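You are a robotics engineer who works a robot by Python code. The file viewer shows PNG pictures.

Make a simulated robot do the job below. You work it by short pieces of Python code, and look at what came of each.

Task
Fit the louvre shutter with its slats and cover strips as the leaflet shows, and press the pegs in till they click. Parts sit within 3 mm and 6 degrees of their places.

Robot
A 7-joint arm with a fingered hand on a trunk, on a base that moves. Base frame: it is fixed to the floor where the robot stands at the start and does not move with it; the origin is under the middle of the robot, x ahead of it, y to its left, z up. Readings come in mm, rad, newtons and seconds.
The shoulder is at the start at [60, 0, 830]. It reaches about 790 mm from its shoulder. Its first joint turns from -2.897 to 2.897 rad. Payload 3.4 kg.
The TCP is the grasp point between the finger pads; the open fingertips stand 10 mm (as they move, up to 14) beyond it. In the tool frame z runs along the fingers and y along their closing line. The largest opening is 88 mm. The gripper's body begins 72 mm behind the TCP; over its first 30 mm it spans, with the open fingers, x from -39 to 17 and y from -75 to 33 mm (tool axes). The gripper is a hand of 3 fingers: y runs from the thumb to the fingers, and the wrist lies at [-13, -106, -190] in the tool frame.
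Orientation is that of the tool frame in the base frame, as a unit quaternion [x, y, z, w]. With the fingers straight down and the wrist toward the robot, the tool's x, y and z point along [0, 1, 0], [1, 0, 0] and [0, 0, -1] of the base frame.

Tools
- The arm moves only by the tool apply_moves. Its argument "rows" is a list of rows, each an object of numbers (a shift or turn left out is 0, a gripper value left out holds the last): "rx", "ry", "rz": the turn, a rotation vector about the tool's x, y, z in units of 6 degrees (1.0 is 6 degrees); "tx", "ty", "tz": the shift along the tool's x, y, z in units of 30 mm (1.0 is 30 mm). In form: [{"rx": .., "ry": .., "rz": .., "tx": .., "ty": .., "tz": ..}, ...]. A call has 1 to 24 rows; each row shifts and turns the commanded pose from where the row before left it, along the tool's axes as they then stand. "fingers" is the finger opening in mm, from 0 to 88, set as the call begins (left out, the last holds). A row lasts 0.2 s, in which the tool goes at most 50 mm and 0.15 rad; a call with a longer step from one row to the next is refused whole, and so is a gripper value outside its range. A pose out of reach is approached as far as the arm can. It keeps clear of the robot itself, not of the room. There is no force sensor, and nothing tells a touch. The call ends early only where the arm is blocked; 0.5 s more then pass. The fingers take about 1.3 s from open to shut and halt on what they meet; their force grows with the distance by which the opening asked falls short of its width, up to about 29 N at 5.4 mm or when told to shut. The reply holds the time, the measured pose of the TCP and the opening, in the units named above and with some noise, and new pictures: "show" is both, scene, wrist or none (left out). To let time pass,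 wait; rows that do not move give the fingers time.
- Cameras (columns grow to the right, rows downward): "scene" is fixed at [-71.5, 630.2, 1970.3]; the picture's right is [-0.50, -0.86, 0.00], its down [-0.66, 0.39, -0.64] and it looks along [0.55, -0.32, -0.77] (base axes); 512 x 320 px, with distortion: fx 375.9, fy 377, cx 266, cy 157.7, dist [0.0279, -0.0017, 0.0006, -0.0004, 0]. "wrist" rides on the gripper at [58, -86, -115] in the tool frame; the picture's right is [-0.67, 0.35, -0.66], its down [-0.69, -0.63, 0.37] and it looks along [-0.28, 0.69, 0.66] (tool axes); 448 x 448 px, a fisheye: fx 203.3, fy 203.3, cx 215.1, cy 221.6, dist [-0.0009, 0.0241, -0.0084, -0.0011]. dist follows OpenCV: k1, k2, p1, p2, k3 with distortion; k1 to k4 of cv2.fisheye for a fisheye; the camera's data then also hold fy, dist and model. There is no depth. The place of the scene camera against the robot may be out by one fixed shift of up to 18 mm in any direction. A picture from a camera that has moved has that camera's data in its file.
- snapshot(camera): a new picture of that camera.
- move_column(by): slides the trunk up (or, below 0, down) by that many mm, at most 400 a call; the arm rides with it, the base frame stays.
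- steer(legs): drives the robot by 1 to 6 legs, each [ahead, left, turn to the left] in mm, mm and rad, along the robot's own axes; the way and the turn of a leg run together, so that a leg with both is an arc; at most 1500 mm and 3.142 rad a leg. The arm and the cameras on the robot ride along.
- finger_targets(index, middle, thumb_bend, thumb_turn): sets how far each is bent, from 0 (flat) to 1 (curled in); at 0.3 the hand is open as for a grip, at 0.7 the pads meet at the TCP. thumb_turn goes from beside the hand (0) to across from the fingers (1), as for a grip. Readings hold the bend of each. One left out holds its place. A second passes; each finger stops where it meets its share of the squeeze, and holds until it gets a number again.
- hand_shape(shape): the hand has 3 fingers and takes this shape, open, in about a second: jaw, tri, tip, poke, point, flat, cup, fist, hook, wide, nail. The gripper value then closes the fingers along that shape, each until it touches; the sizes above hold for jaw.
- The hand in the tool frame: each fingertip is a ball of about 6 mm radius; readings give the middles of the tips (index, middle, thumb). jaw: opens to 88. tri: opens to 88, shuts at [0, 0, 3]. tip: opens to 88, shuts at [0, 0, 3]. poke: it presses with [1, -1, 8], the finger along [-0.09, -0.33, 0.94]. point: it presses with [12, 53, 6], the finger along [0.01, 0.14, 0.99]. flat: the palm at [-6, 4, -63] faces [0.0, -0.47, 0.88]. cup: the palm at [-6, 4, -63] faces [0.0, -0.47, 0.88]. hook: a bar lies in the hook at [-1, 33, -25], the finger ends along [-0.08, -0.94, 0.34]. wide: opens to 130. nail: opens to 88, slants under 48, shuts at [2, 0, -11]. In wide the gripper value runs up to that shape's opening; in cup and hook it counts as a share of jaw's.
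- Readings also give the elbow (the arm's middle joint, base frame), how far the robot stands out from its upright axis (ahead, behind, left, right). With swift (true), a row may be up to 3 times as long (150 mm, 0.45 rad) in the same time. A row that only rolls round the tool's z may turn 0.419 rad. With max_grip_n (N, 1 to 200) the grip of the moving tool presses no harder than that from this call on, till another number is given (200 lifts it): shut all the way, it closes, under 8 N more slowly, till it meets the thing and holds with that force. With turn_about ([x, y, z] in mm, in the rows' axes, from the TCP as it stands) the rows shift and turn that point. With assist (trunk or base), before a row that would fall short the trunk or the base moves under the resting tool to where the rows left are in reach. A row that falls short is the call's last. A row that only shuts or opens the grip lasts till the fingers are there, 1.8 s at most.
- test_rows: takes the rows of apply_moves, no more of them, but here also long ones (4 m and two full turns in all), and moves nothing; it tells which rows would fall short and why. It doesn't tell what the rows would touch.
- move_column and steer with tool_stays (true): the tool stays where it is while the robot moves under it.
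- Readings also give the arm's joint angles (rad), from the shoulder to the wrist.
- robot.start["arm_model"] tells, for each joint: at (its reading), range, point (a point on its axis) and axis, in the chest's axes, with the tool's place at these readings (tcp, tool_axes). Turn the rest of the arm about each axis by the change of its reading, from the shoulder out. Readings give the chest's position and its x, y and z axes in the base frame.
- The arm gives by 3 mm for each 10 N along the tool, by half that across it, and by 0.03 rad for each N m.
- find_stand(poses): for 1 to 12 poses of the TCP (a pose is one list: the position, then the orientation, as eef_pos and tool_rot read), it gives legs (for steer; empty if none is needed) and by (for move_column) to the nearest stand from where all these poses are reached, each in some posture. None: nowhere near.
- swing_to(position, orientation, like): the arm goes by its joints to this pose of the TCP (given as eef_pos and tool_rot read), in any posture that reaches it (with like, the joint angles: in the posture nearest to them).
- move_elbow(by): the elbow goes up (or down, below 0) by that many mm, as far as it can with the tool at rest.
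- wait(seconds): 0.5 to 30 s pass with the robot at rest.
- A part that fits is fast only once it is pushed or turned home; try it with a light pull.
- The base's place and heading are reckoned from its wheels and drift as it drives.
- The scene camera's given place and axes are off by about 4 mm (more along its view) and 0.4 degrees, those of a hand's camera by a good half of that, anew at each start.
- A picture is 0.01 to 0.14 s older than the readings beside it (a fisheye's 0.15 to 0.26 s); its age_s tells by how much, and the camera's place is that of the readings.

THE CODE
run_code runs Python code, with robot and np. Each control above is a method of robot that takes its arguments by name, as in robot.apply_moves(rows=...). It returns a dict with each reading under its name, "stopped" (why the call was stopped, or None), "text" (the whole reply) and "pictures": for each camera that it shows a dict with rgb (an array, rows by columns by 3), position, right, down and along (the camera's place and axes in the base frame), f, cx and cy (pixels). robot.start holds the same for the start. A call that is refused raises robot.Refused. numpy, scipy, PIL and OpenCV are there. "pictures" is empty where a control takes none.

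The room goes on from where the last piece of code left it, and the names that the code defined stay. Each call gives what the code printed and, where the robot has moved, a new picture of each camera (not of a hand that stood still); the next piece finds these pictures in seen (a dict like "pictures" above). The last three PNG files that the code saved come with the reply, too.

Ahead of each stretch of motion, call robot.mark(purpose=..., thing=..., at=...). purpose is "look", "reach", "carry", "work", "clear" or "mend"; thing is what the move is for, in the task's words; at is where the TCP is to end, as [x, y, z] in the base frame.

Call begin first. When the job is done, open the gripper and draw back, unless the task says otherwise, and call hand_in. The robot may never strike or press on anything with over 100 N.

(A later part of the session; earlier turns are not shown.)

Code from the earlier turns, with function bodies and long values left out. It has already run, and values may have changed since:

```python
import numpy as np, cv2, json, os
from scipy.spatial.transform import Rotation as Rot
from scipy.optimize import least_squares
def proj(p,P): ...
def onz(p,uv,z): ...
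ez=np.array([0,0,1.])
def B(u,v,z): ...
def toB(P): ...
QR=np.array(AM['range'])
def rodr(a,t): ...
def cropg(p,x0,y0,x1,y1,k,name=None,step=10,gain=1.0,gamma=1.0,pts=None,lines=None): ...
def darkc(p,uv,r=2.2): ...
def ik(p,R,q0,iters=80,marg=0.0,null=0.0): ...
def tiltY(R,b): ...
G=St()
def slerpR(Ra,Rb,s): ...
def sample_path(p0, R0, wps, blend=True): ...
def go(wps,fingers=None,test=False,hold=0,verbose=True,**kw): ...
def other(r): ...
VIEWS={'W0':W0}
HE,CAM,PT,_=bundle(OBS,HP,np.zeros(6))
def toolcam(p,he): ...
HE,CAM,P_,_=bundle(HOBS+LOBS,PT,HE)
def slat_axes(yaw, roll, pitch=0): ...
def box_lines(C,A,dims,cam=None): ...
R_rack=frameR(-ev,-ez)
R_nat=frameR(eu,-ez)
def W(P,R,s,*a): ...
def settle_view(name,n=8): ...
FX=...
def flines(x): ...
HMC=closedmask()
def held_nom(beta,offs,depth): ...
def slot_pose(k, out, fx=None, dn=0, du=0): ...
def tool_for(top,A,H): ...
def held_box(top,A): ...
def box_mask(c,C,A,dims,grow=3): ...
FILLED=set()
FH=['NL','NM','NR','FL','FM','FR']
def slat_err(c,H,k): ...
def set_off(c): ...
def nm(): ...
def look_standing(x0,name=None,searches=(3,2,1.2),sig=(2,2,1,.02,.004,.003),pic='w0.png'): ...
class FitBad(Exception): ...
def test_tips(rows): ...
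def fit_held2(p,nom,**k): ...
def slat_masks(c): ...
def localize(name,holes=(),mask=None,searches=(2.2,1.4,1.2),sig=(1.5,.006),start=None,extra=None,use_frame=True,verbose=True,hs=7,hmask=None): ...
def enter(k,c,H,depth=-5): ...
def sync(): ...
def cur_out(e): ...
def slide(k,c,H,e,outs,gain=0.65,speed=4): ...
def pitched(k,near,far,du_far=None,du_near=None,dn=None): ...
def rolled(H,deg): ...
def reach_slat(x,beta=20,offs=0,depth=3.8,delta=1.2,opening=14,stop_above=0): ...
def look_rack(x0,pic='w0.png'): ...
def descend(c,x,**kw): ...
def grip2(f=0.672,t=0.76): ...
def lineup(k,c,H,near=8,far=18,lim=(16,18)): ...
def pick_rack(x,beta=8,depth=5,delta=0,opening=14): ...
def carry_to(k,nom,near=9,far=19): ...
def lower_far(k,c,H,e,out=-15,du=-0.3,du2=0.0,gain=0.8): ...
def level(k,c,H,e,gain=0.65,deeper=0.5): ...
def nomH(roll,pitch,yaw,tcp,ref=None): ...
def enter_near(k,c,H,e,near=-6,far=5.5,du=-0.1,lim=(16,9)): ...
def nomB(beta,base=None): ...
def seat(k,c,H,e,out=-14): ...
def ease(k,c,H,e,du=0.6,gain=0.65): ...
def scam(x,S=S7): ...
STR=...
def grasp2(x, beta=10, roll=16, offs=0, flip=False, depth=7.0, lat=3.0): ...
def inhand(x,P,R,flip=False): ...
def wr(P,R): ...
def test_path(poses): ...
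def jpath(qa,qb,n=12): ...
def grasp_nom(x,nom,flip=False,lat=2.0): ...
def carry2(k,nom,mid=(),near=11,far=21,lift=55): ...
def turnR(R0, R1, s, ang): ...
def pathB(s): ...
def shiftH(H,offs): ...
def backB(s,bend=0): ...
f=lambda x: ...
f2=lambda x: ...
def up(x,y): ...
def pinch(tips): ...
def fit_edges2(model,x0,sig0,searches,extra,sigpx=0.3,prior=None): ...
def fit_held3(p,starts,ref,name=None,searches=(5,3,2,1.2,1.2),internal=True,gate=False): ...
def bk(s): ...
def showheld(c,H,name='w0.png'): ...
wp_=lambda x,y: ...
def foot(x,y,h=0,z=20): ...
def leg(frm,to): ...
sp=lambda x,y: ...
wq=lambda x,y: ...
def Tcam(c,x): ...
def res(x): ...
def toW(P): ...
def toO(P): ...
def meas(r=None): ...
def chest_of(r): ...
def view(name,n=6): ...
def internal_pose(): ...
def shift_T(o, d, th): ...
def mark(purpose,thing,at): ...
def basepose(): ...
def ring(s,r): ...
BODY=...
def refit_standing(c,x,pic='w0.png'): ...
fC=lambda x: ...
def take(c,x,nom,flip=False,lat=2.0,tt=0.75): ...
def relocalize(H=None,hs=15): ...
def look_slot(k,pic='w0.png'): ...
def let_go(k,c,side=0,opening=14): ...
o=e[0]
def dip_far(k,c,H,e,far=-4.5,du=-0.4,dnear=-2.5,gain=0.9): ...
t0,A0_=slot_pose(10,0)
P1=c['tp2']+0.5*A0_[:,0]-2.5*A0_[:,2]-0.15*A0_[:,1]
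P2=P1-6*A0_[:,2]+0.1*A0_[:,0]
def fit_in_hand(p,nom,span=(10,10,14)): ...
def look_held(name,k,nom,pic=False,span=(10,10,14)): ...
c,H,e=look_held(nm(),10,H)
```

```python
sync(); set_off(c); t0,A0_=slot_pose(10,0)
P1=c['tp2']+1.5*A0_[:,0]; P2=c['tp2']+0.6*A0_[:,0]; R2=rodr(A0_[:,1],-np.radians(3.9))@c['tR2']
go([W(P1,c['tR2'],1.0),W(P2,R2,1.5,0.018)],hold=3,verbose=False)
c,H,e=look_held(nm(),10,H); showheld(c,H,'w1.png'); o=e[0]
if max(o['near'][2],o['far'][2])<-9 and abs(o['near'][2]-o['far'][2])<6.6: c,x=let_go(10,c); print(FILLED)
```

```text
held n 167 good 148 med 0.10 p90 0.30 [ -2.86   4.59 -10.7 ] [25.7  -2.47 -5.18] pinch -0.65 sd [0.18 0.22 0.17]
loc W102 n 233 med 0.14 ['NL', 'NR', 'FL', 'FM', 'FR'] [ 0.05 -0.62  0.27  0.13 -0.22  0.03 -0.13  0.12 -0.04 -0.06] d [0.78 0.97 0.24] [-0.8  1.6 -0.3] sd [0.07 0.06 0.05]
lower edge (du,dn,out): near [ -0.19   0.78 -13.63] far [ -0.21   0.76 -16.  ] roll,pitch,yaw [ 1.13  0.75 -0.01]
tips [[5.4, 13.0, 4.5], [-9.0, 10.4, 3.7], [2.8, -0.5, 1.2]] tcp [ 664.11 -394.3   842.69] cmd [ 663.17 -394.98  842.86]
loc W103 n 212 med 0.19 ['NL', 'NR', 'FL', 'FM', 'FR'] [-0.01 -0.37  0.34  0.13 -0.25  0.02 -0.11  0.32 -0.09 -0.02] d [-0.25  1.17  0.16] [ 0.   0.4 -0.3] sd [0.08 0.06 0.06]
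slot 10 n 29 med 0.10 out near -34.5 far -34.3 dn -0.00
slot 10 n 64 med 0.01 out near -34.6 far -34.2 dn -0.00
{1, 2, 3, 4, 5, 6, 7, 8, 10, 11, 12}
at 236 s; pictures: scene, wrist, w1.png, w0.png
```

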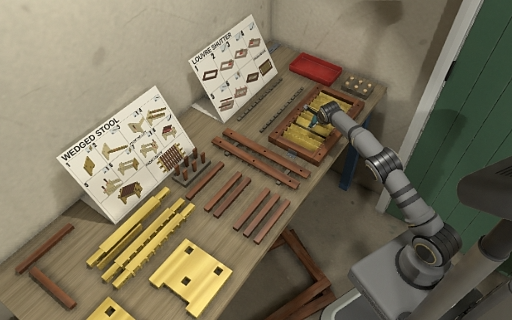

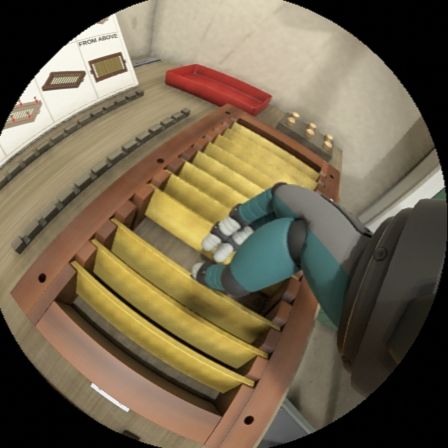

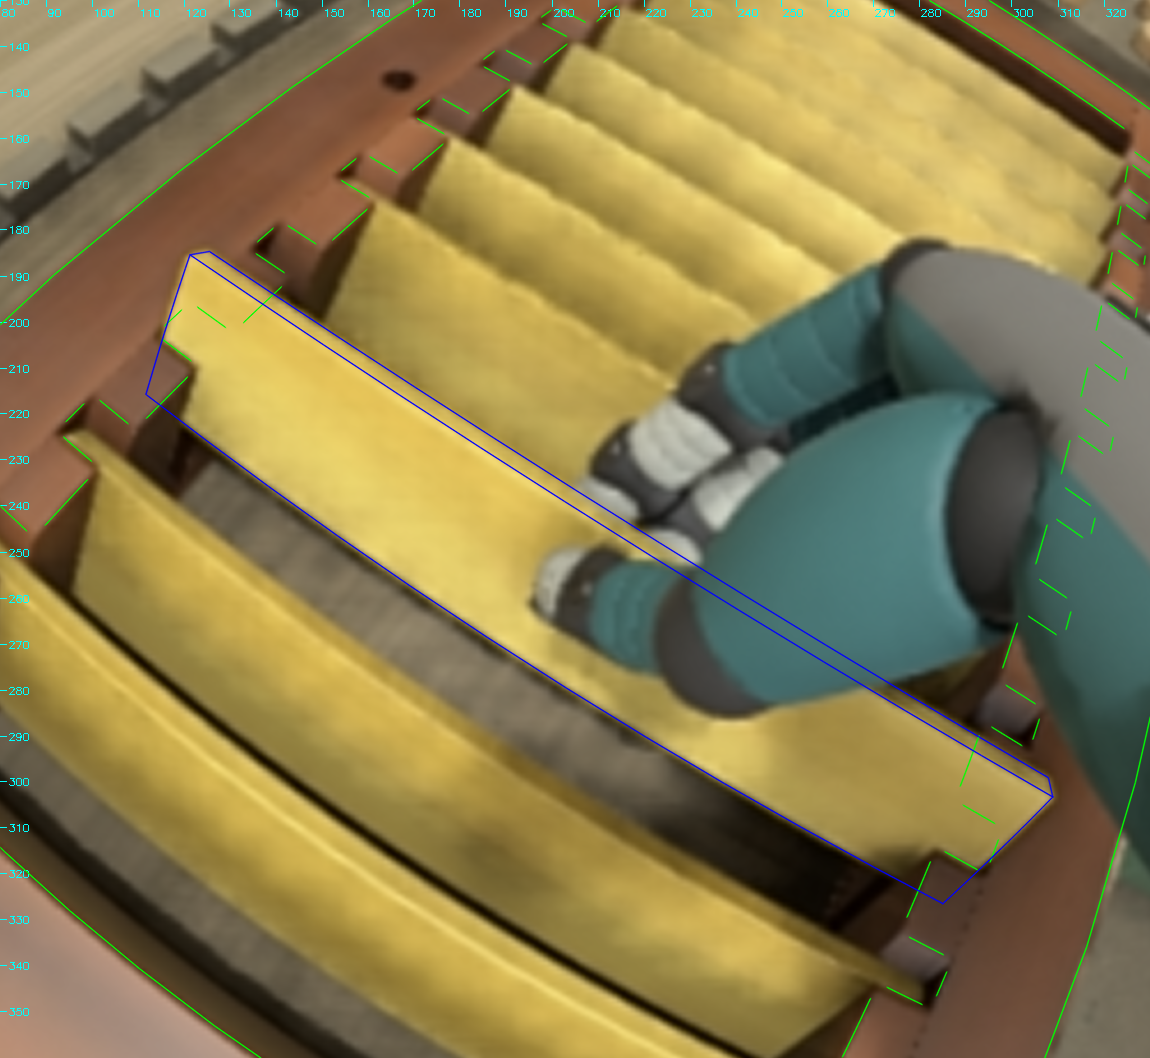

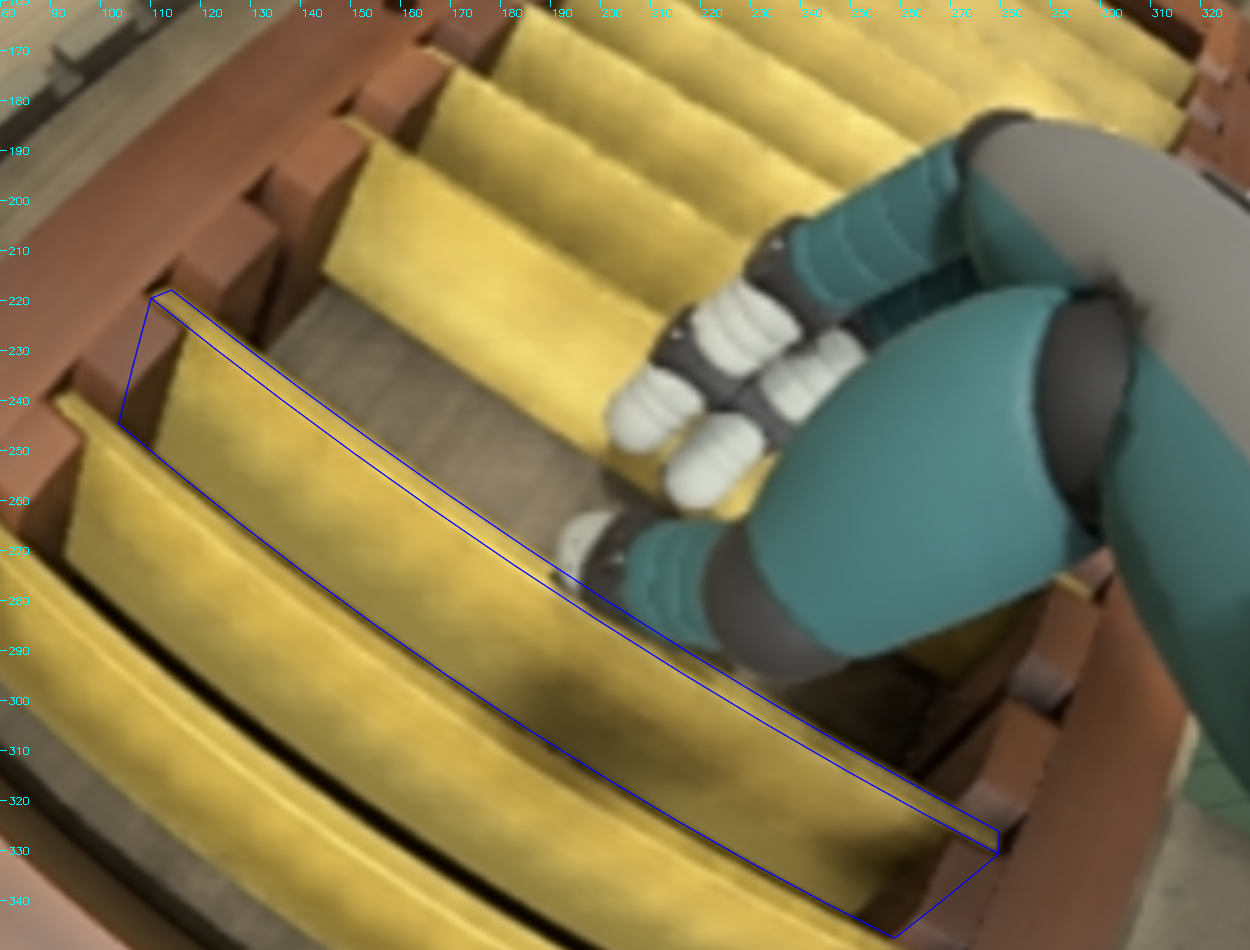

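```python
baseC=nomH(15,0.5,-4.5,[-0.5,4.0,-6.0]); HGC=nomB(11,baseC); refC=held_nom(11,0,5)
PC,RC=grasp_nom(STR['C'],HGC,lat=1.2); print(toB(PC),wr(PC,RC))
print('points',[toB(PC+RC@np.array(t)).round(1).tolist() for t in ([5,12.7,3.3],[-9,12.8,3.3],[0,-13.3,2.8],[0,-22,0],[0,-27,-10])], toB(PC+BODY@RC.T)[:,2].min())
mark('reach','slat',PC); sync(); G.off=np.zeros(3); G.offR=np.eye(3)
r=go([(G.cp+B(-8,6,42),G.cR,24)]); assert not G.bad
bp=basepose(); tgt=np.array([48.,325.]); l=leg(bp,tgt); print(bp,l)
r=other(robot.steer(legs=[l])); G.cp,G.cR=internal_pose(); print(basepose(),toB(G.cp))
c0,Rc=chest_of(G.last); sh=c0+Rc@np.array([60.5,0,0]); print(np.linalg.norm(wr(PC,RC)-sh))
```

```text
[913.22040187 398.73661021 826.47607067] [558.14730817 625.6285313  976.10914667]
points [[925.7, 405.1, 827.6], [927.4, 391.5, 825.1], [901.1, 398.4, 820.3], [892.0, 397.3, 820.7], [884.8, 394.9, 828.9]] 892.7064654161435
t=237.0 pos=[760.5 -93.6 897.2] B=[ 654.2 -398.8  897.2] w=14.1 q=[-0.131, 0.913, -0.393, 0.918, 0.122, 0.77, 1.152] elbow=[330.0, -35.6, 1112.4] stop=None err [-0.9 -0.7 -0.8] [-0.002 -0.     0.   ]
[ 50.35779484 -55.65652871   0.01484647] [3.2936630480855342, 380.64958141659224, 0.0]
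t: 239.6
eef_pos: [750.8, 287.6, 898.0]
tool_rot: [0.943, 0.235, 0.186, -0.143]
width: 14.1
shape: jaw
bend: [0.63, 0.64, 0.63, 1.0]
fingertips: [[5.1, 13.2, 3.7], [-9.3, 13.1, 3.3], [0.1, -13.2, 2.0]]
joint angles: [-0.133, 0.915, -0.393, 0.916, 0.122, 0.771, 1.154]
elbow: [327.1, 344.9, 1113.0]
trunk travel left (down, up): [-453.0, 137.0]
robot x, y, heading: [34.3, 328.3, 0.016]
stands out: [732.0, 252.0, 264.0, 263.0]
chest position: [40.7, 326.0, 979.7]
chest axes: [[0.9999, 0.0139, -0.0001], [-0.0139, 0.9999, -0.0007], [0.0001, 0.0007, 1.0]]
[ 48.52550537 326.64286014   0.01424653] [810.37179951 -50.25962064 897.47753623]
539.0795272136164
at 240 s; pictures: scene, wrist
```

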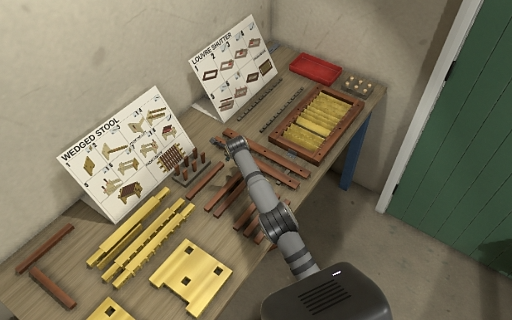

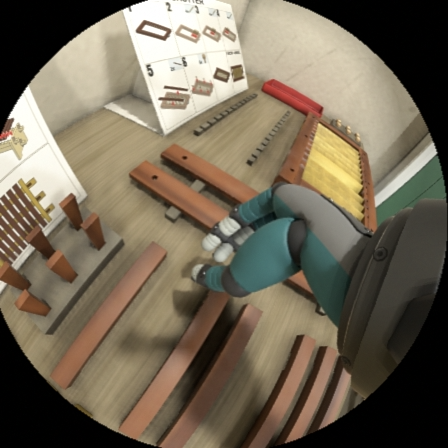

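```python
n=nm(); c=settle_view(n); print(n)
ob={'s1f':darkc(c,(154.5,177),2.5),'s2f':darkc(c,(184,157),2.2),'FL':darkc(c,(293,168),2)}
print(ob,{k:proj(c,PT[k])[0].round(1) for k in ob})
s=least_squares(lambda x:np.r_[np.concatenate([(proj(Tcam(c,x),PT[k])[0]-u)/0.5 for k,u in ob.items() if k!='FL']),x[2]/0.006],[0,0,0],x_scale=[1,1,.003]); print(s.x,s.fun.round(1))
q=Tcam(c,s.x); cropg(q,110,100,390,300,4.4,'w1.png',lines=flines(FX),pts=[PT[k] for k in FH+G.extra_holes]);
```

```text
W104
{'s1f': array([154.37772513, 176.85442761]), 's2f': array([184.33261362, 157.29043141]), 'FL': array([291.70188069, 169.64607999])} {'s1f': array([156.7, 176.2]), 's2f': array([186.8, 156.9]), 'FL': array([293.2, 169.4])}
[-1.98186419 -3.10297902 -0.00097207] [-0.4 -0.   0.5 -0.  -0.2]
at 240 s; pictures: w1.png
```

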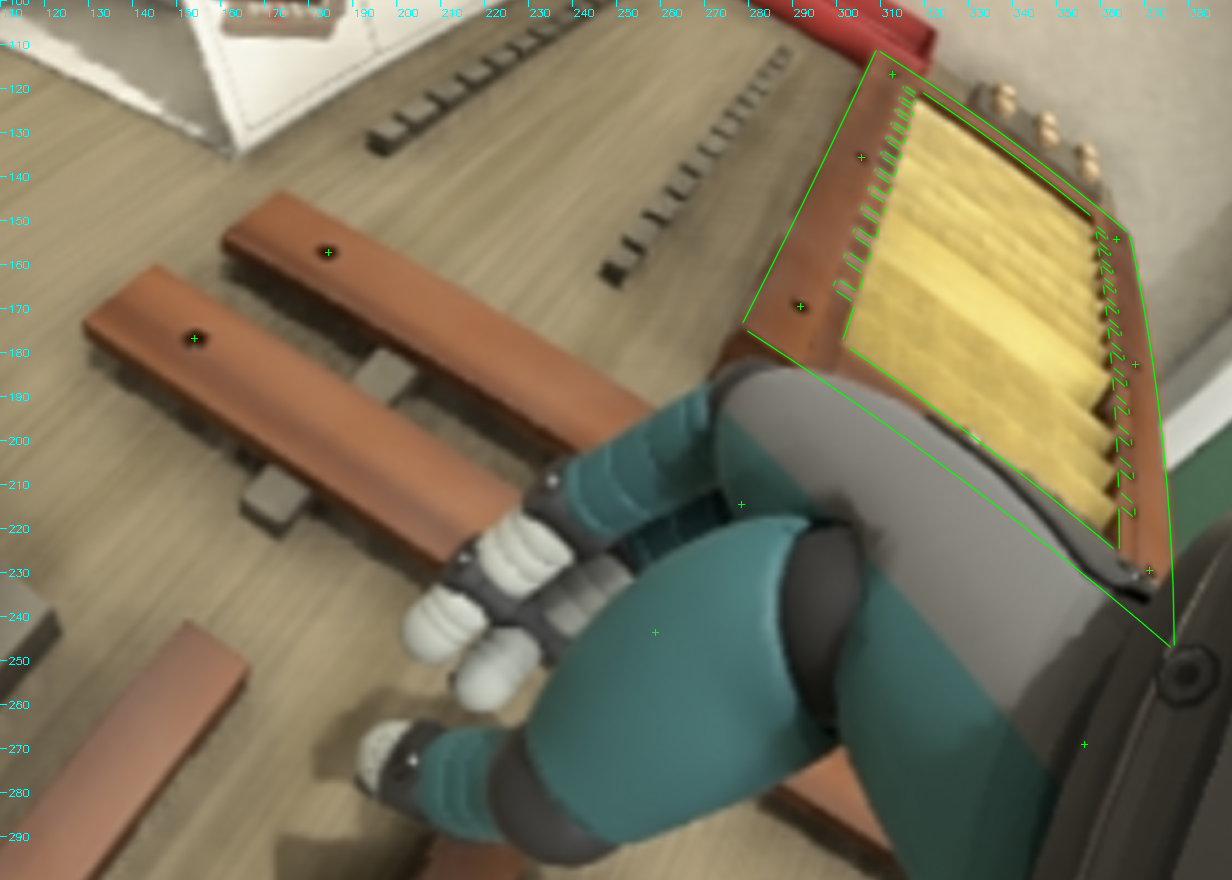

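```python
shift_T(c['tp'],B(s.x[0],s.x[1],0),s.x[2]); CAM[n]=q; q['tp2']=c['tp']+B(s.x[0],s.x[1],0)
G.off=np.zeros(3); G.offR=np.eye(3); p0,R0=G.cp.copy(),G.cR.copy()
wp=[(B(845,130,900),slerpR(R0,RC,0.45),45,0.14),(PC+B(-8,-35,50),RC,45,0.14),(PC+24*ez,RC,20)]
t=go(wp+[(PC,RC,24)],test=True); assert 'every row' in t['text']
mark('reach','slat',PC); r=go(wp,hold=3); assert not G.bad
c,x=look_standing(STR['C'],searches=(5,3,2,1.2),sig=(5,5,1.5,.02,.004,.003),pic=None); x=refit_standing(c,x)
```

```text
15 every row is in reach
fingertips at the last pose, as now bent (base frame): [[669.0, 754.0, 827.0], [676.0, 742.0, 825.0], [649.0, 737.0, 821.0]]
t=243.1 pos=[667.7 739.6 851.8] B=[913.2 398.5 851.8] w=14.1 q=[-0.463, 1.035, 0.236, 0.929, -0.204, 0.274, 0.213] elbow=[310.3, 446.1, 1084.2] stop=None err [ 0.  -0.2  1.3] [-0.005  0.003  0.003]
n 102 med|r| 0.11 x [913.366 399.172 832.694   1.573   0.008  -0.001] sd [0.157 0.209 0.154 0.002 0.003 0.003]
shift [-1.052 -0.153  0.183 -0.001  0.008 -0.001]
good 120 of 145 [913.195 399.115 832.646   1.574   0.001  -0.001] [0.158 0.211 0.159 0.002 0.002 0.003]
at 243 s; pictures: scene, wrist, w0.png
```

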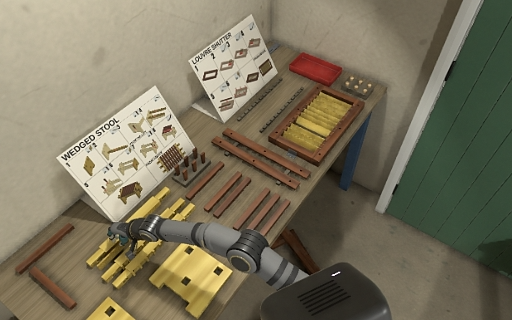

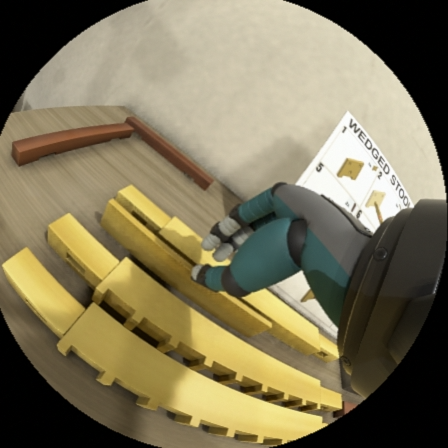

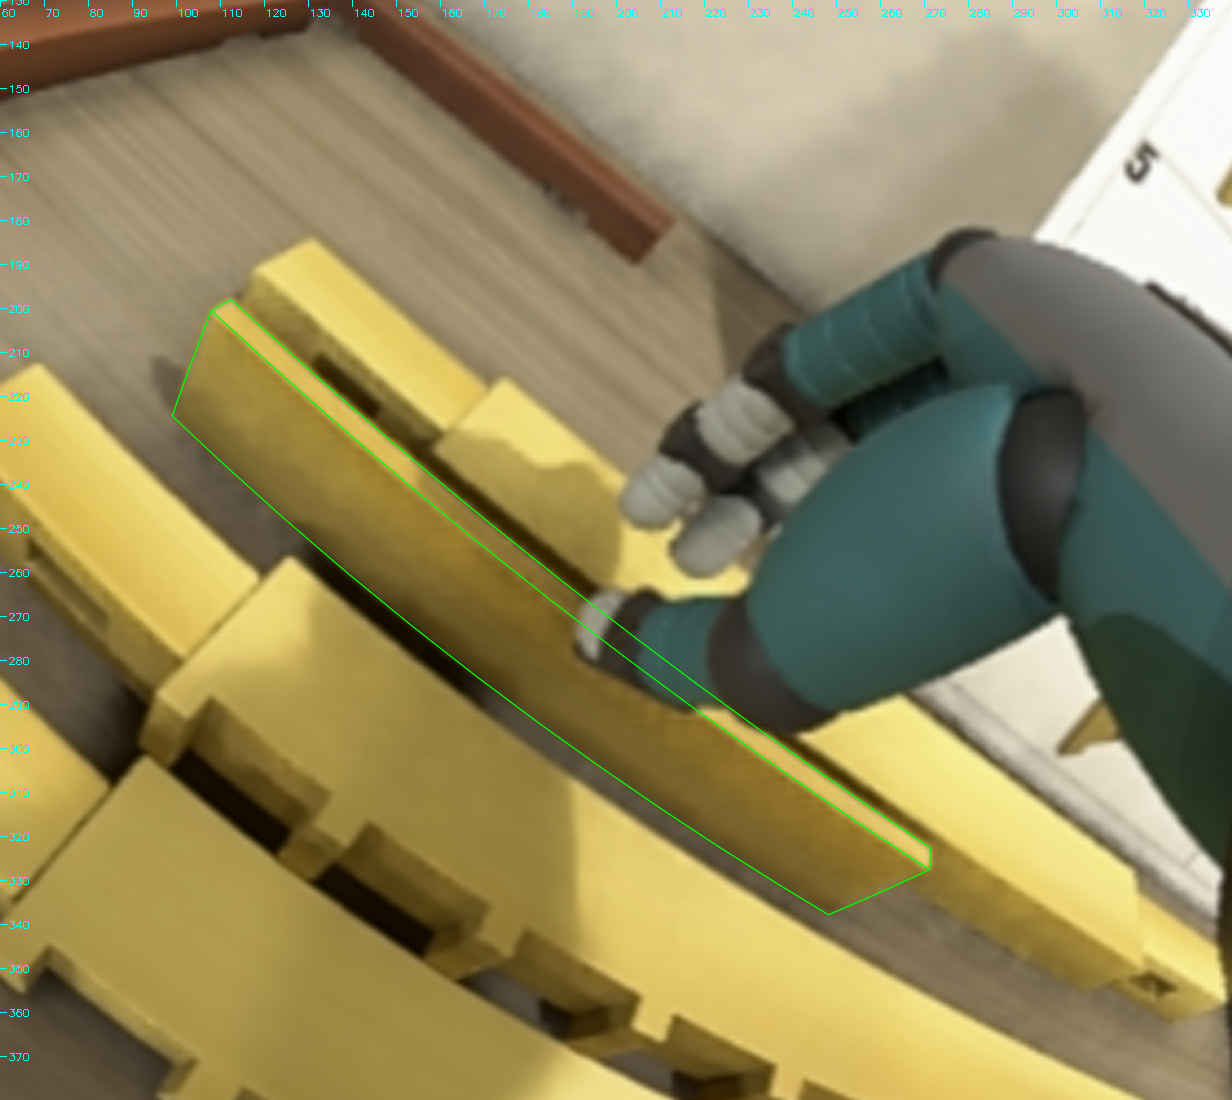

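```python
xC=x[:4].copy(); print('rail corner',toB(onz(c,[158.6,232],823.5)[0]).round(1),'mid rail',toB(onz(c,[126,256.3],823.5)[0]).round(1))
G.ref=refC
take(c,xC,HGC,lat=2.0)
n=nm(); cc=settle_view(n); Hh=fit_held3(VIEWS[n],[HGC,rolled(HGC,4),rolled(HGC,-3)],refC,'w1.png',searches=(4,2.5,1.5,1.2,1.2)); print(Hh[1][:,1])
```

```text
rail corner [932.  442.5 823.5] mid rail [887.9 447.3 823.5]
move [ -2.1  -0.1 -24.6] 0.4
t=244.1 pos=[666.2 737.9 826.7] B=[911.2 397.6 826.7] w=14.1 q=[-0.463, 1.063, 0.227, 0.965, -0.206, 0.201, 0.215] elbow=[314.8, 442.2, 1075.7] stop=None err [ 0.1 -1.1  0.9] [-0.008  0.     0.001]
grip 245.3 [0.67, 0.67, 0.68, 1.0] [[5.4, 9.3, 2.6], [-10.1, 9.9, 2.8], [1.3, -6.8, 1.8]]
  held n 144 good 120 med 0.10 p90 0.40 [-6.11  2.36 -8.73] [24.67  3.53 -7.07] pinch 0.73 sd [0.19 0.27 0.23]
  held n 146 good 122 med 0.10 p90 0.41 [-6.01  2.35 -8.74] [24.7   3.46 -7.01] pinch 0.72 sd [0.19 0.27 0.22]
  held n 131 good 84 med 0.17 p90 0.99 [-0.94  1.73 -7.9 ] [20.05 -2.69 -1.7 ] pinch 0.22 sd [0.24 0.26 0.23]
[ 0.20735311 -0.90131524 -0.38030978]
at 245 s; pictures: scene, wrist, w1.png
```

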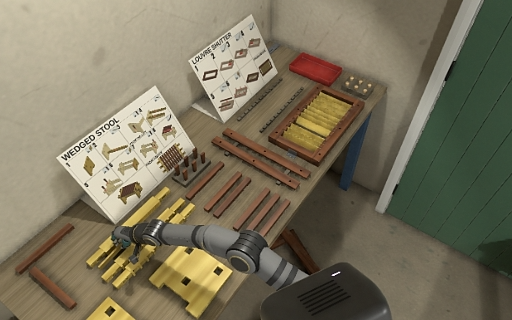

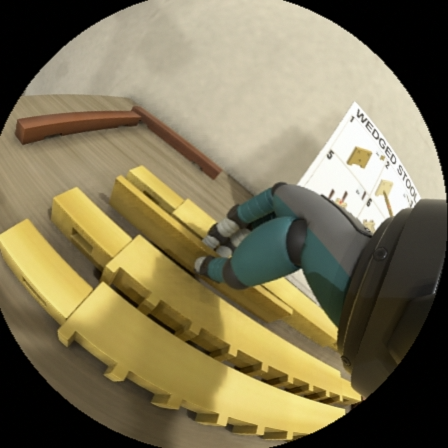

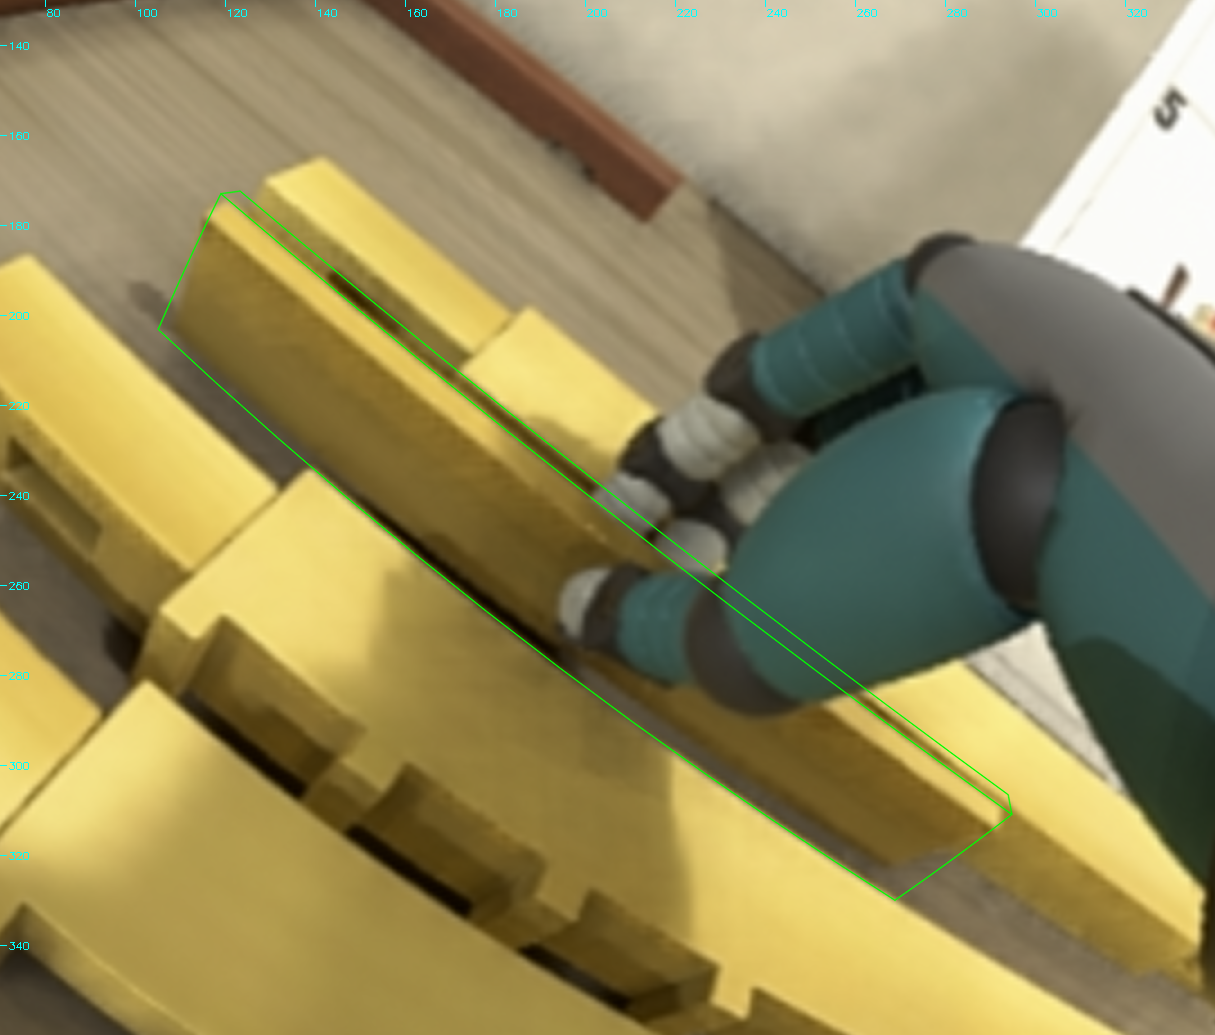

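```python
r=robot.wait(seconds=0.5); G.last=r; print(r['bend'],r['fingertips'],r['width'])
n=nm(); cc=settle_view(n); p=VIEWS[n]; ct=toolcam(p,HE)
Hs=(cc['tR'].T@(B(*xC[:3])-cc['tp']),cc['tR'].T@slat_axes(xC[3],0))
print('as it stood',(Hs[1].T@-Hs[0]).round(2))
Hh=fit_held3(p,[Hs,rolled(Hs,-6),rolled(Hs,-12)],refC,'w1.png',searches=(2,1.5,1.5,1.2,1.2)); print(Hh[1][:,1])
cropg(ct,160,210,260,300,12,'w2.png',gamma=0.7);
```

```text
[0.66, 0.67, 0.68, 1.0] [[5.0, 9.4, 4.2], [-10.1, 9.9, 2.8], [1.3, -6.8, 1.8]] 1.3
as it stood [-1.35  2.47 -6.06]
  held n 138 good 88 med 0.20 p90 0.70 [-7.05  1.49 -6.29] [15.61  4.37 -7.17] pinch -0.00 sd [0.2  0.28 0.2 ]
  held n 118 good 62 med 0.27 p90 0.94 [-3.09  1.38 -6.73] [ 6.2   1.11 -3.29] pinch 0.27 sd [0.26 0.39 0.33]
  held n 136 good 90 med 0.16 p90 0.92 [-0.6   1.42 -6.8 ] [ 3.91 -1.32 -1.1 ] pinch 0.41 sd [0.15 0.25 0.19]
[ 0.03111803 -0.99748462 -0.06368745]
at 246 s; pictures: scene, wrist, w1.png, w2.png
```

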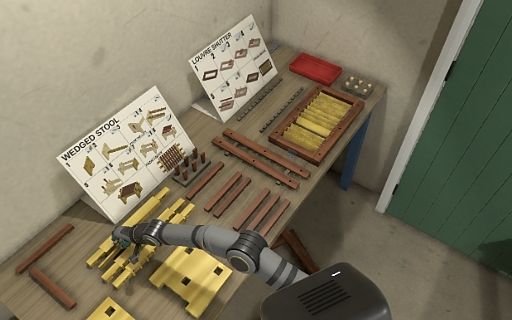

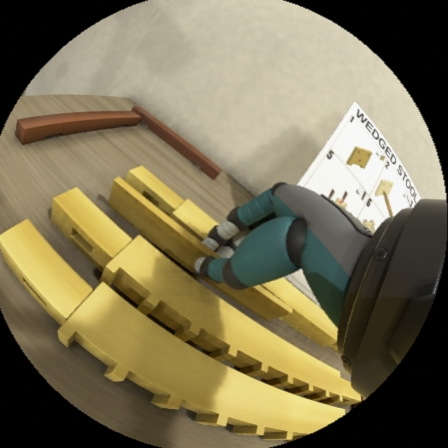

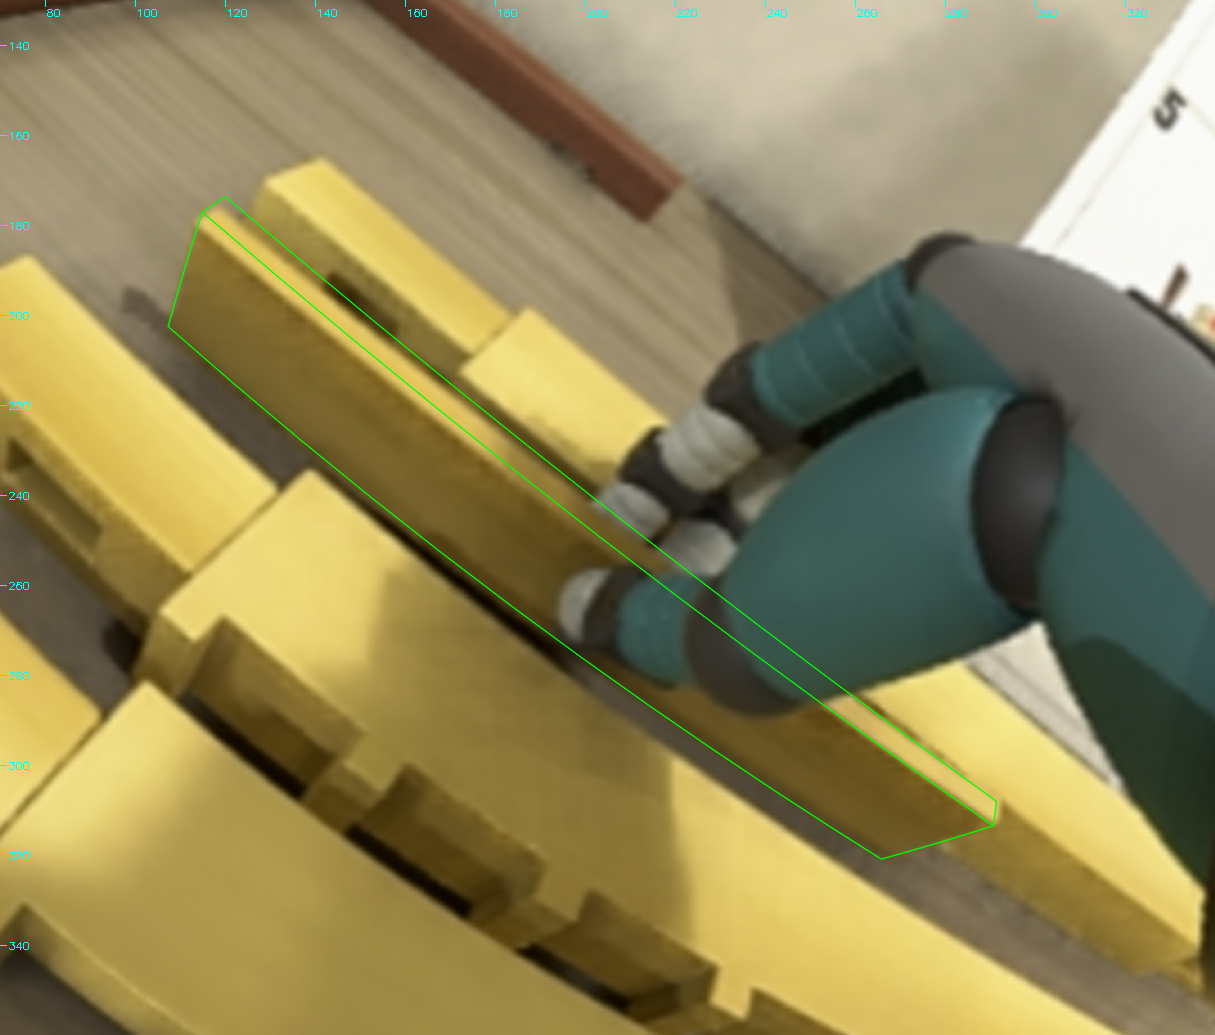

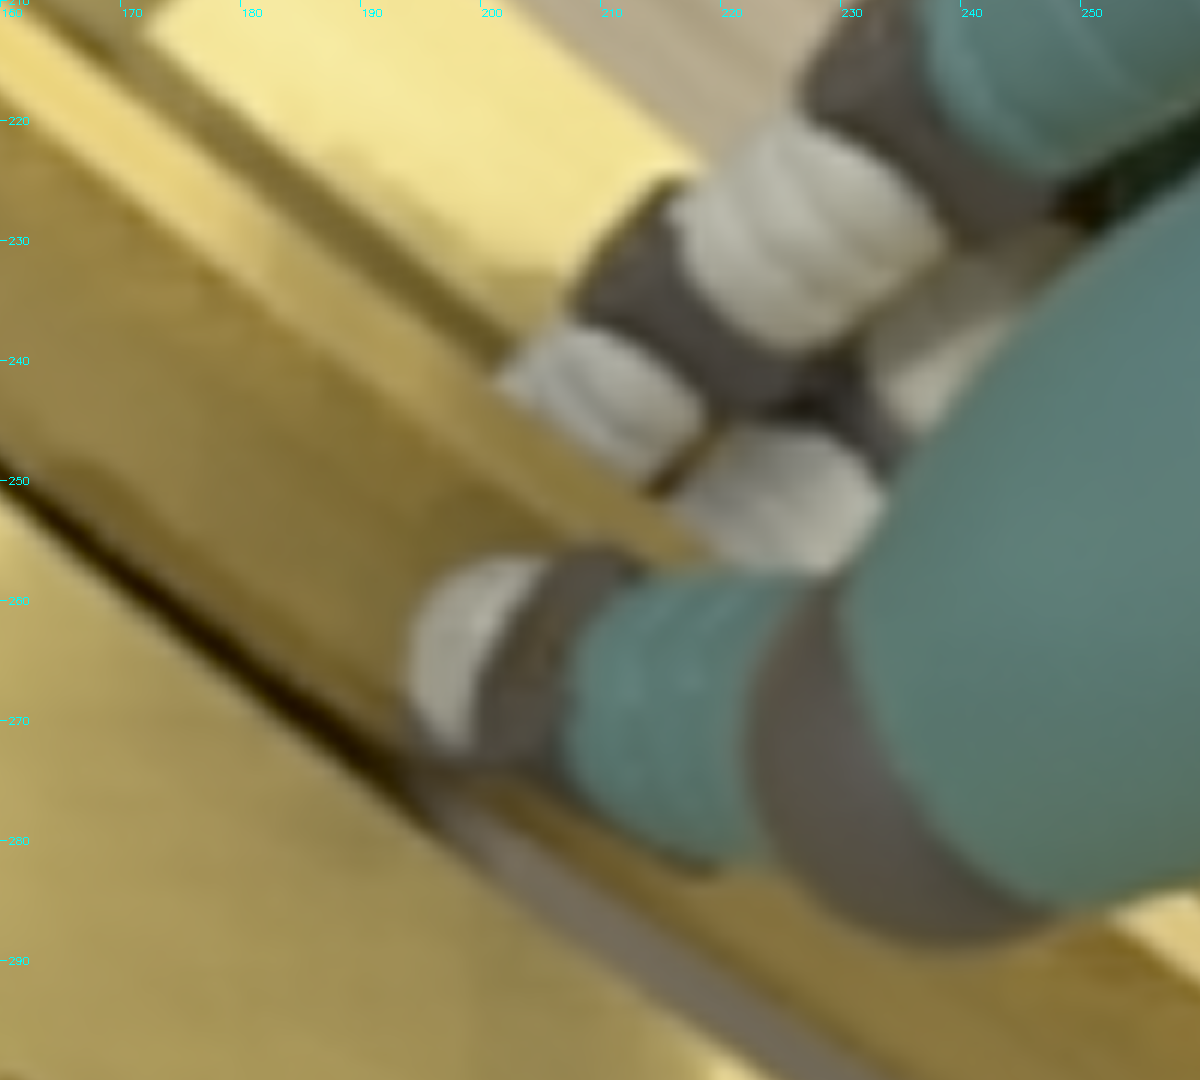

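```python
r=robot.finger_targets(thumb_bend=0.745); G.last=r; print(r['bend'],r['fingertips'],r['width'])
n=nm(); cc=settle_view(n); p=VIEWS[n]
Hh=fit_held3(p,[Hh,rolled(Hs,-6),Hs,HGC],refC,'w1.png',searches=(2,1.5,1.5,1.2,1.2)); print(Hh[1][:,1])
```

```text
[0.64, 0.65, 0.72, 1.0] [[6.2, 12.2, 4.6], [-9.3, 10.1, 4.7], [1.8, -2.9, 0.8]] 0.4
  held n 108 good 37 med 0.45 p90 0.95 [-2.05  4.02 -6.36] [ 6.43  1.82 -3.48] pinch 0.28 sd [0.22 0.34 0.26]
  held n 126 good 95 med 0.11 p90 0.47 [-3.25  3.47 -4.17] [ 7.72  1.17 -5.17] pinch -0.29 sd [0.17 0.27 0.2 ]
  held n 121 good 107 med 0.10 p90 0.31 [-0.17  3.71 -4.44] [15.99 -1.7  -2.6 ] pinch -0.35 sd [0.22 0.24 0.19]
  held n 120 good 60 med 0.30 p90 0.95 [-0.14  3.89 -6.23] [18.49 -0.39 -2.12] pinch -0.24 sd [0.24 0.27 0.22]
[ 0.09249956 -0.96031293 -0.26314046]
at 247 s; pictures: scene, wrist, w1.png
```

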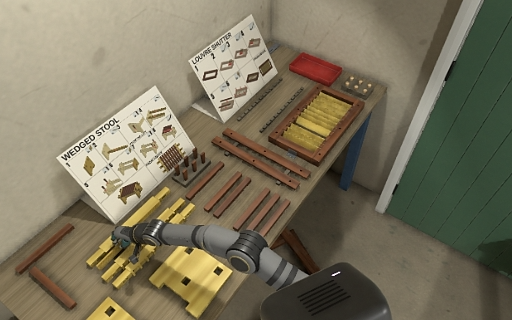

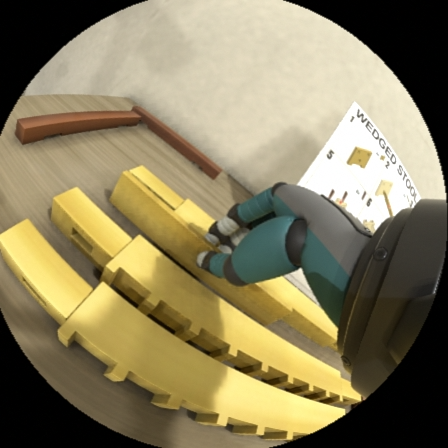

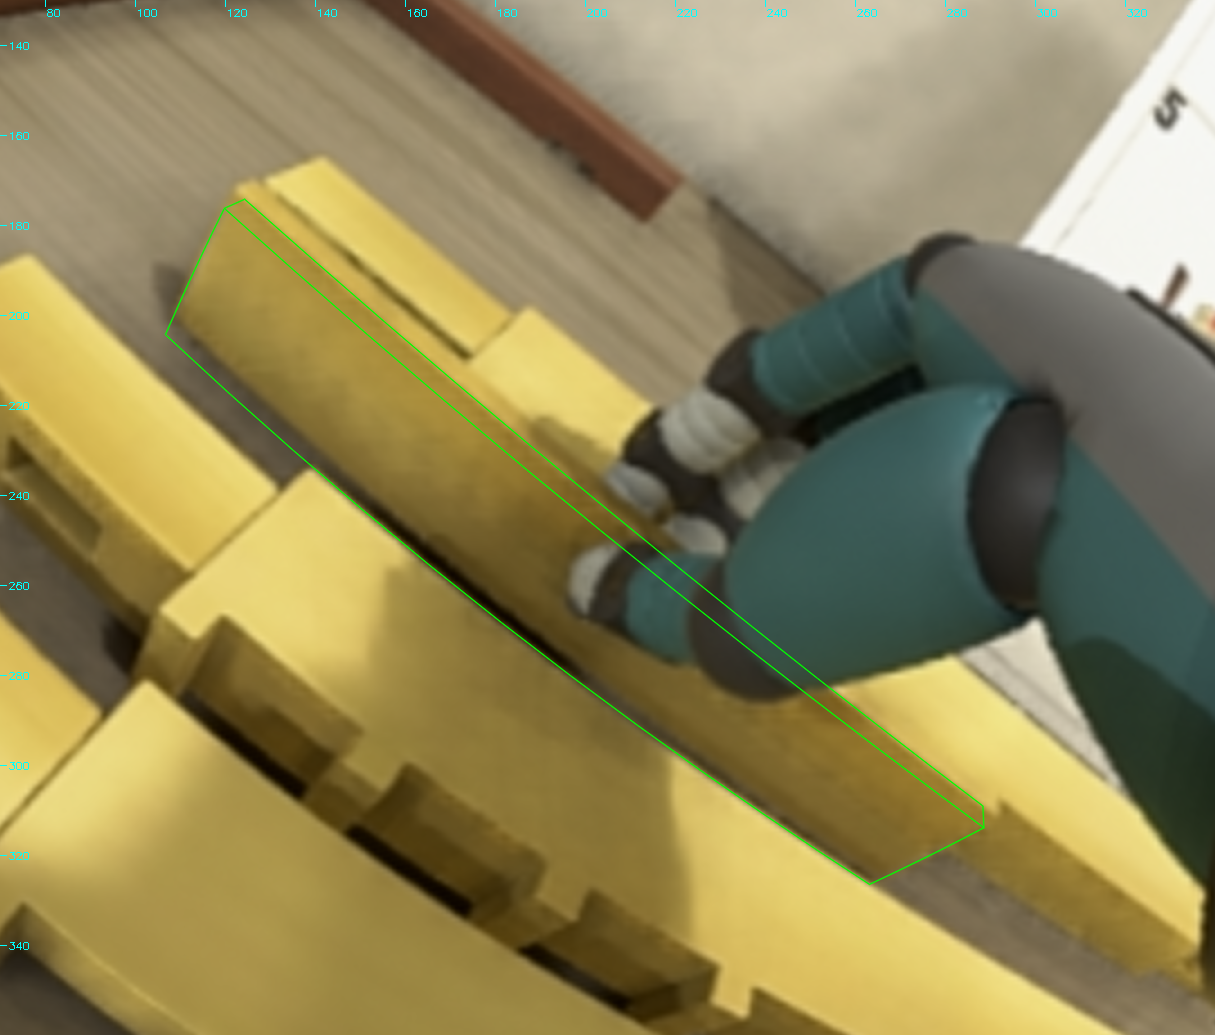

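```python
HNC=nomB(11,nomH(17.5,0.0,-4.8,[-1.0,4.3,-6.8]))
def ikst(P,R,st,q0s=None):
    c0=np.array([st[0],st[1],st[2]]); p=P-c0; w=p+R@np.array([-12.7,-105.9,-189.8])-np.array([60.5,0,0]); az=-np.arctan2(w[1],w[0]); best=None
    for s3 in (0,-0.7,0.7):
        for q7 in (0,1.5):
            q,e=ik(p,R,[az+s3*0.4,0.5,s3,1.6,0,1.0,q7],iters=60,null=0.3)
            if e<0.5 and q[5]>0:
                m=np.minimum(q-QR[:,0],QR[:,1]-q).min()
                if best is None or m>best[1]: best=(q,m)
    return best,np.linalg.norm(w)
def yawR(deg): return rodr(ez,np.radians(deg))@R_nat
T={'slot9':tool_for(*pitched(9,11,21,du_near=2.5),HNC)}
for b in (0,-15):
    T['s1 +v b%d'%b]=(B(765,-142,818),tiltY(yawR(90),b)); T['near b%d'%b]=(B(565,-479,843),tiltY(R_nat,b)); T['far b%d'%b]=(B(769,-479,843),tiltY(R_nat,b))
T['s1 -v b20']=(B(765,-142,818),tiltY(R_rack,20)); T['near b20']=(B(565,-479,843),tiltY(R_nat,20))
T['NL']=(B(565,-309,860),yawR(0)); T['NM']=(B(565,-479,860),yawR(0)); T['FR']=(B(769,-649,860),yawR(0)); T['FL']=(B(769,-309,860),yawR(0)); T['peg']=(B(670,-806,830),yawR(0)); T['peg2']=(B(578,-760,830),yawR(0))
for k,(P,R) in T.items():
    s_=''
    for x_ in (290,330,370,410):
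        b,d=ikst(P,R,(x_,-306,980)); s_+='  %3d %s'%(d,'%.2f q4 %.2f q6 %.2f'%(b[1],b[0][3],b[0][5]) if b else 'none'+' '*16)
    print(k.ljust(11),s_)
```

```text
slot9         419 0.81 q4 1.75 q6 0.80  385 0.65 q4 1.92 q6 0.76  353 0.50 q4 2.07 q6 0.74  322 0.36 q4 2.20 q6 0.79
s1 +v b0      610 none                  581 none                  553 0.76 q4 0.80 q6 1.03  526 1.04 q4 1.07 q6 0.87
near b0       279 0.19 q4 2.38 q6 0.20  241 0.03 q4 2.53 q6 0.10  203 none                  166 none                
far b0        477 1.14 q4 1.43 q6 0.43  439 0.92 q4 1.65 q6 0.34  402 0.72 q4 1.84 q6 0.26  364 0.55 q4 2.02 q6 0.20
s1 +v b-15    563 0.61 q4 0.65 q6 0.96  534 0.96 q4 1.00 q6 0.73  507 1.19 q4 1.22 q6 0.64  482 1.17 q4 1.40 q6 0.54
near b-15     271 0.15 q4 2.41 q6 0.17  234 0.01 q4 2.56 q6 0.29  199 none                  167 none                
far b-15      472 1.11 q4 1.46 q6 0.36  436 0.90 q4 1.67 q6 0.29  400 0.72 q4 1.85 q6 0.23  365 0.55 q4 2.01 q6 0.19
s1 -v b20     628 none                  611 none                  595 none                  582 none                
near b20      299 0.27 q4 2.30 q6 0.63  259 0.11 q4 2.46 q6 0.29  220 none                  181 none                
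NL            293 0.24 q4 2.33 q6 0.28  267 0.14 q4 2.43 q6 0.39  245 0.05 q4 2.52 q6 0.53  228 none                
NM            283 0.20 q4 2.37 q6 0.21  245 0.05 q4 2.52 q6 0.18  208 none                  172 none                
FR            531 0.99 q4 1.03 q6 0.71  491 1.23 q4 1.33 q6 0.59  452 0.99 q4 1.58 q6 0.51  413 0.78 q4 1.79 q6 0.45
FL            485 1.19 q4 1.37 q6 0.47  454 1.00 q4 1.56 q6 0.41  425 0.84 q4 1.73 q6 0.35  397 0.70 q4 1.87 q6 0.32
peg           543 0.87 q4 0.91 q6 0.81  507 1.19 q4 1.23 q6 0.74  470 1.10 q4 1.47 q6 0.68  435 0.89 q4 1.67 q6 0.65
peg2          448 0.97 q4 1.60 q6 0.66  413 0.78 q4 1.78 q6 0.64  379 0.62 q4 1.95 q6 0.66  346 0.47 q4 2.10 q6 0.69
at 247 s; pictures: none, as the robot has not moved
```

```python
T={'slot9':tool_for(*pitched(9,11,21,du_near=2.5),HNC)}
for b in (-15,):
    T['s1 +v b%d'%b]=(B(765,-142,818),tiltY(yawR(90),b)); T['s1up']=(B(765,-142,870),tiltY(yawR(90),b)); T['near b%d'%b]=(B(565,-479,843),tiltY(R_nat,b)); T['far b%d'%b]=(B(769,-479,843),tiltY(R_nat,b))
T['NL']=(B(565,-309,860),yawR(0)); T['NM']=(B(565,-479,860),yawR(0)); T['NR']=(B(565,-649,860),yawR(0)); T['FR']=(B(769,-649,880),yawR(0)); T['FL']=(B(769,-309,860),yawR(0)); T['peg']=(B(670,-806,830),yawR(0)); T['pegup']=(B(670,-806,880),yawR(0))
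for k,(P,R) in T.items():
    s_=''
    for st in ((310,-306,980),(310,-306,900),(330,-306,900),(330,-306,850)):
        b,d=ikst(P,R,st); s_+='  %3d %s'%(d,'%.2f q4 %.2f q6 %.2f'%(b[1],b[0][3],b[0][5]) if b else 'none'+' '*16)
    print(k.ljust(11),s_)
```

```text
slot9         402 0.73 q4 1.84 q6 0.77  428 0.86 q4 1.71 q6 0.99  412 0.78 q4 1.79 q6 0.99  436 0.86 q4 1.67 q6 1.14
s1 +v b-15    548 0.81 q4 0.85 q6 0.84  558 0.69 q4 0.73 q6 1.03  544 0.87 q4 0.90 q6 0.95  556 0.73 q4 0.76 q6 1.08
s1up          553 0.76 q4 0.79 q6 0.97  570 0.47 q4 0.50 q6 1.20  556 0.72 q4 0.75 q6 1.09  572 0.39 q4 0.43 q6 1.29
near b-15     252 0.08 q4 2.49 q6 0.23  279 0.19 q4 2.38 q6 0.53  263 0.12 q4 2.44 q6 0.59  291 0.23 q4 2.33 q6 0.77
far b-15      454 1.00 q4 1.57 q6 0.32  470 1.09 q4 1.47 q6 0.53  452 0.99 q4 1.58 q6 0.50  469 1.09 q4 1.48 q6 0.64
NL            279 0.19 q4 2.38 q6 0.33  309 0.31 q4 2.26 q6 0.62  298 0.26 q4 2.30 q6 0.68  326 0.38 q4 2.19 q6 0.84
NM            264 0.12 q4 2.44 q6 0.17  295 0.25 q4 2.32 q6 0.50  278 0.18 q4 2.38 q6 0.53  308 0.30 q4 2.26 q6 0.72
NR            345 0.46 q4 2.10 q6 0.56  369 0.57 q4 1.99 q6 0.73  352 0.49 q4 2.07 q6 0.71  376 0.60 q4 1.96 q6 0.81
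FR            514 1.13 q4 1.17 q6 0.65  534 0.96 q4 1.00 q6 0.90  515 1.13 q4 1.16 q6 0.84  534 0.97 q4 1.00 q6 0.99
FL            470 1.09 q4 1.47 q6 0.44  488 1.21 q4 1.36 q6 0.65  473 1.11 q4 1.45 q6 0.62  491 1.23 q4 1.34 q6 0.76
peg           525 1.05 q4 1.08 q6 0.73  537 0.94 q4 0.97 q6 0.95  519 1.10 q4 1.13 q6 0.85  533 0.98 q4 1.01 q6 1.02
pegup         531 0.99 q4 1.03 q6 0.88  550 0.80 q4 0.83 q6 1.08  533 0.98 q4 1.01 q6 1.02  551 0.79 q4 0.82 q6 1.17
at 247 s; pictures: none, as the robot has not moved
```

```python
bp=basepose(); tgt=np.array([322.,-320.]); dlt=np.r_[tgt-bp[:2],0]
Ph,Rh=tool_for(*pitched(9,11,21,du_near=2.5),HNC); P2,R2=tool_for(*slot_pose(9,-12),HNC)
mark('carry','slat',P2); sync(); p0,R0=G.cp.copy(),G.cR.copy(); G.off=np.zeros(3); G.offR=np.eye(3)
Pt=Ph+B(0,-10,98)-dlt; print(bp,toB(Pt))
wp=[(p0+10*ez,R0,9),(p0+B(-2,0,48),R0,20),(Pt,Rh,45,0.14)]
ps=sample_path(p0,R0,wp); print([round(min((P+R@(HNC[0]+HNC[1]@np.array([a*90.7,0,-31])))[2] for a in(-1,1))) for P,R in ps])
t=go(wp,test=True); assert 'every row' in t['text']
r=go(wp,hold=2); assert not G.bad; print(r['bend'],r['fingertips'])
n=nm(); cc=settle_view(n); Hh=fit_in_hand(VIEWS[n],HNC); ct=toolcam(VIEWS[n],HE); cropg(ct,70,130,340,360,4.5,'w1.png',step=20,lines=box_lines(*held_box(*Hh),ct));
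```

```text
[ 48.03682472 324.08995423   0.01327446] [682.85644129 248.59322881 968.82656476]
[809, 828, 848, 853, 858, 863, 869, 876, 884, 892, 901, 910, 921, 931, 943]
15 every row is in reach
fingertips at the last pose, as now bent (base frame): [[523.0, 504.0, 963.0], [509.0, 500.0, 959.0], [513.0, 514.0, 969.0]]
t=250.5 pos=[517.7 508.6 969. ] B=[681.3 249.9 969. ] w=0.3 q=[-1.227, 0.236, -0.799, 1.698, -0.218, 1.061, 1.78] elbow=[149.6, 396.3, 1225.3] stop=None err [-1.6  1.3  0.2] [-0.002  0.    -0.002]
[0.64, 0.65, 0.72, 1.0] [[4.8, 11.5, 3.5], [-9.3, 10.1, 4.7], [1.6, -2.8, 2.3]]
  held n 179 good 141 med 0.20 p90 0.40 [-2.13  3.36 -7.06] [12.78 -0.76 -4.27] pinch -0.62 sd [0.15 0.22 0.16]
at 250 s; pictures: scene, wrist, w1.png
```

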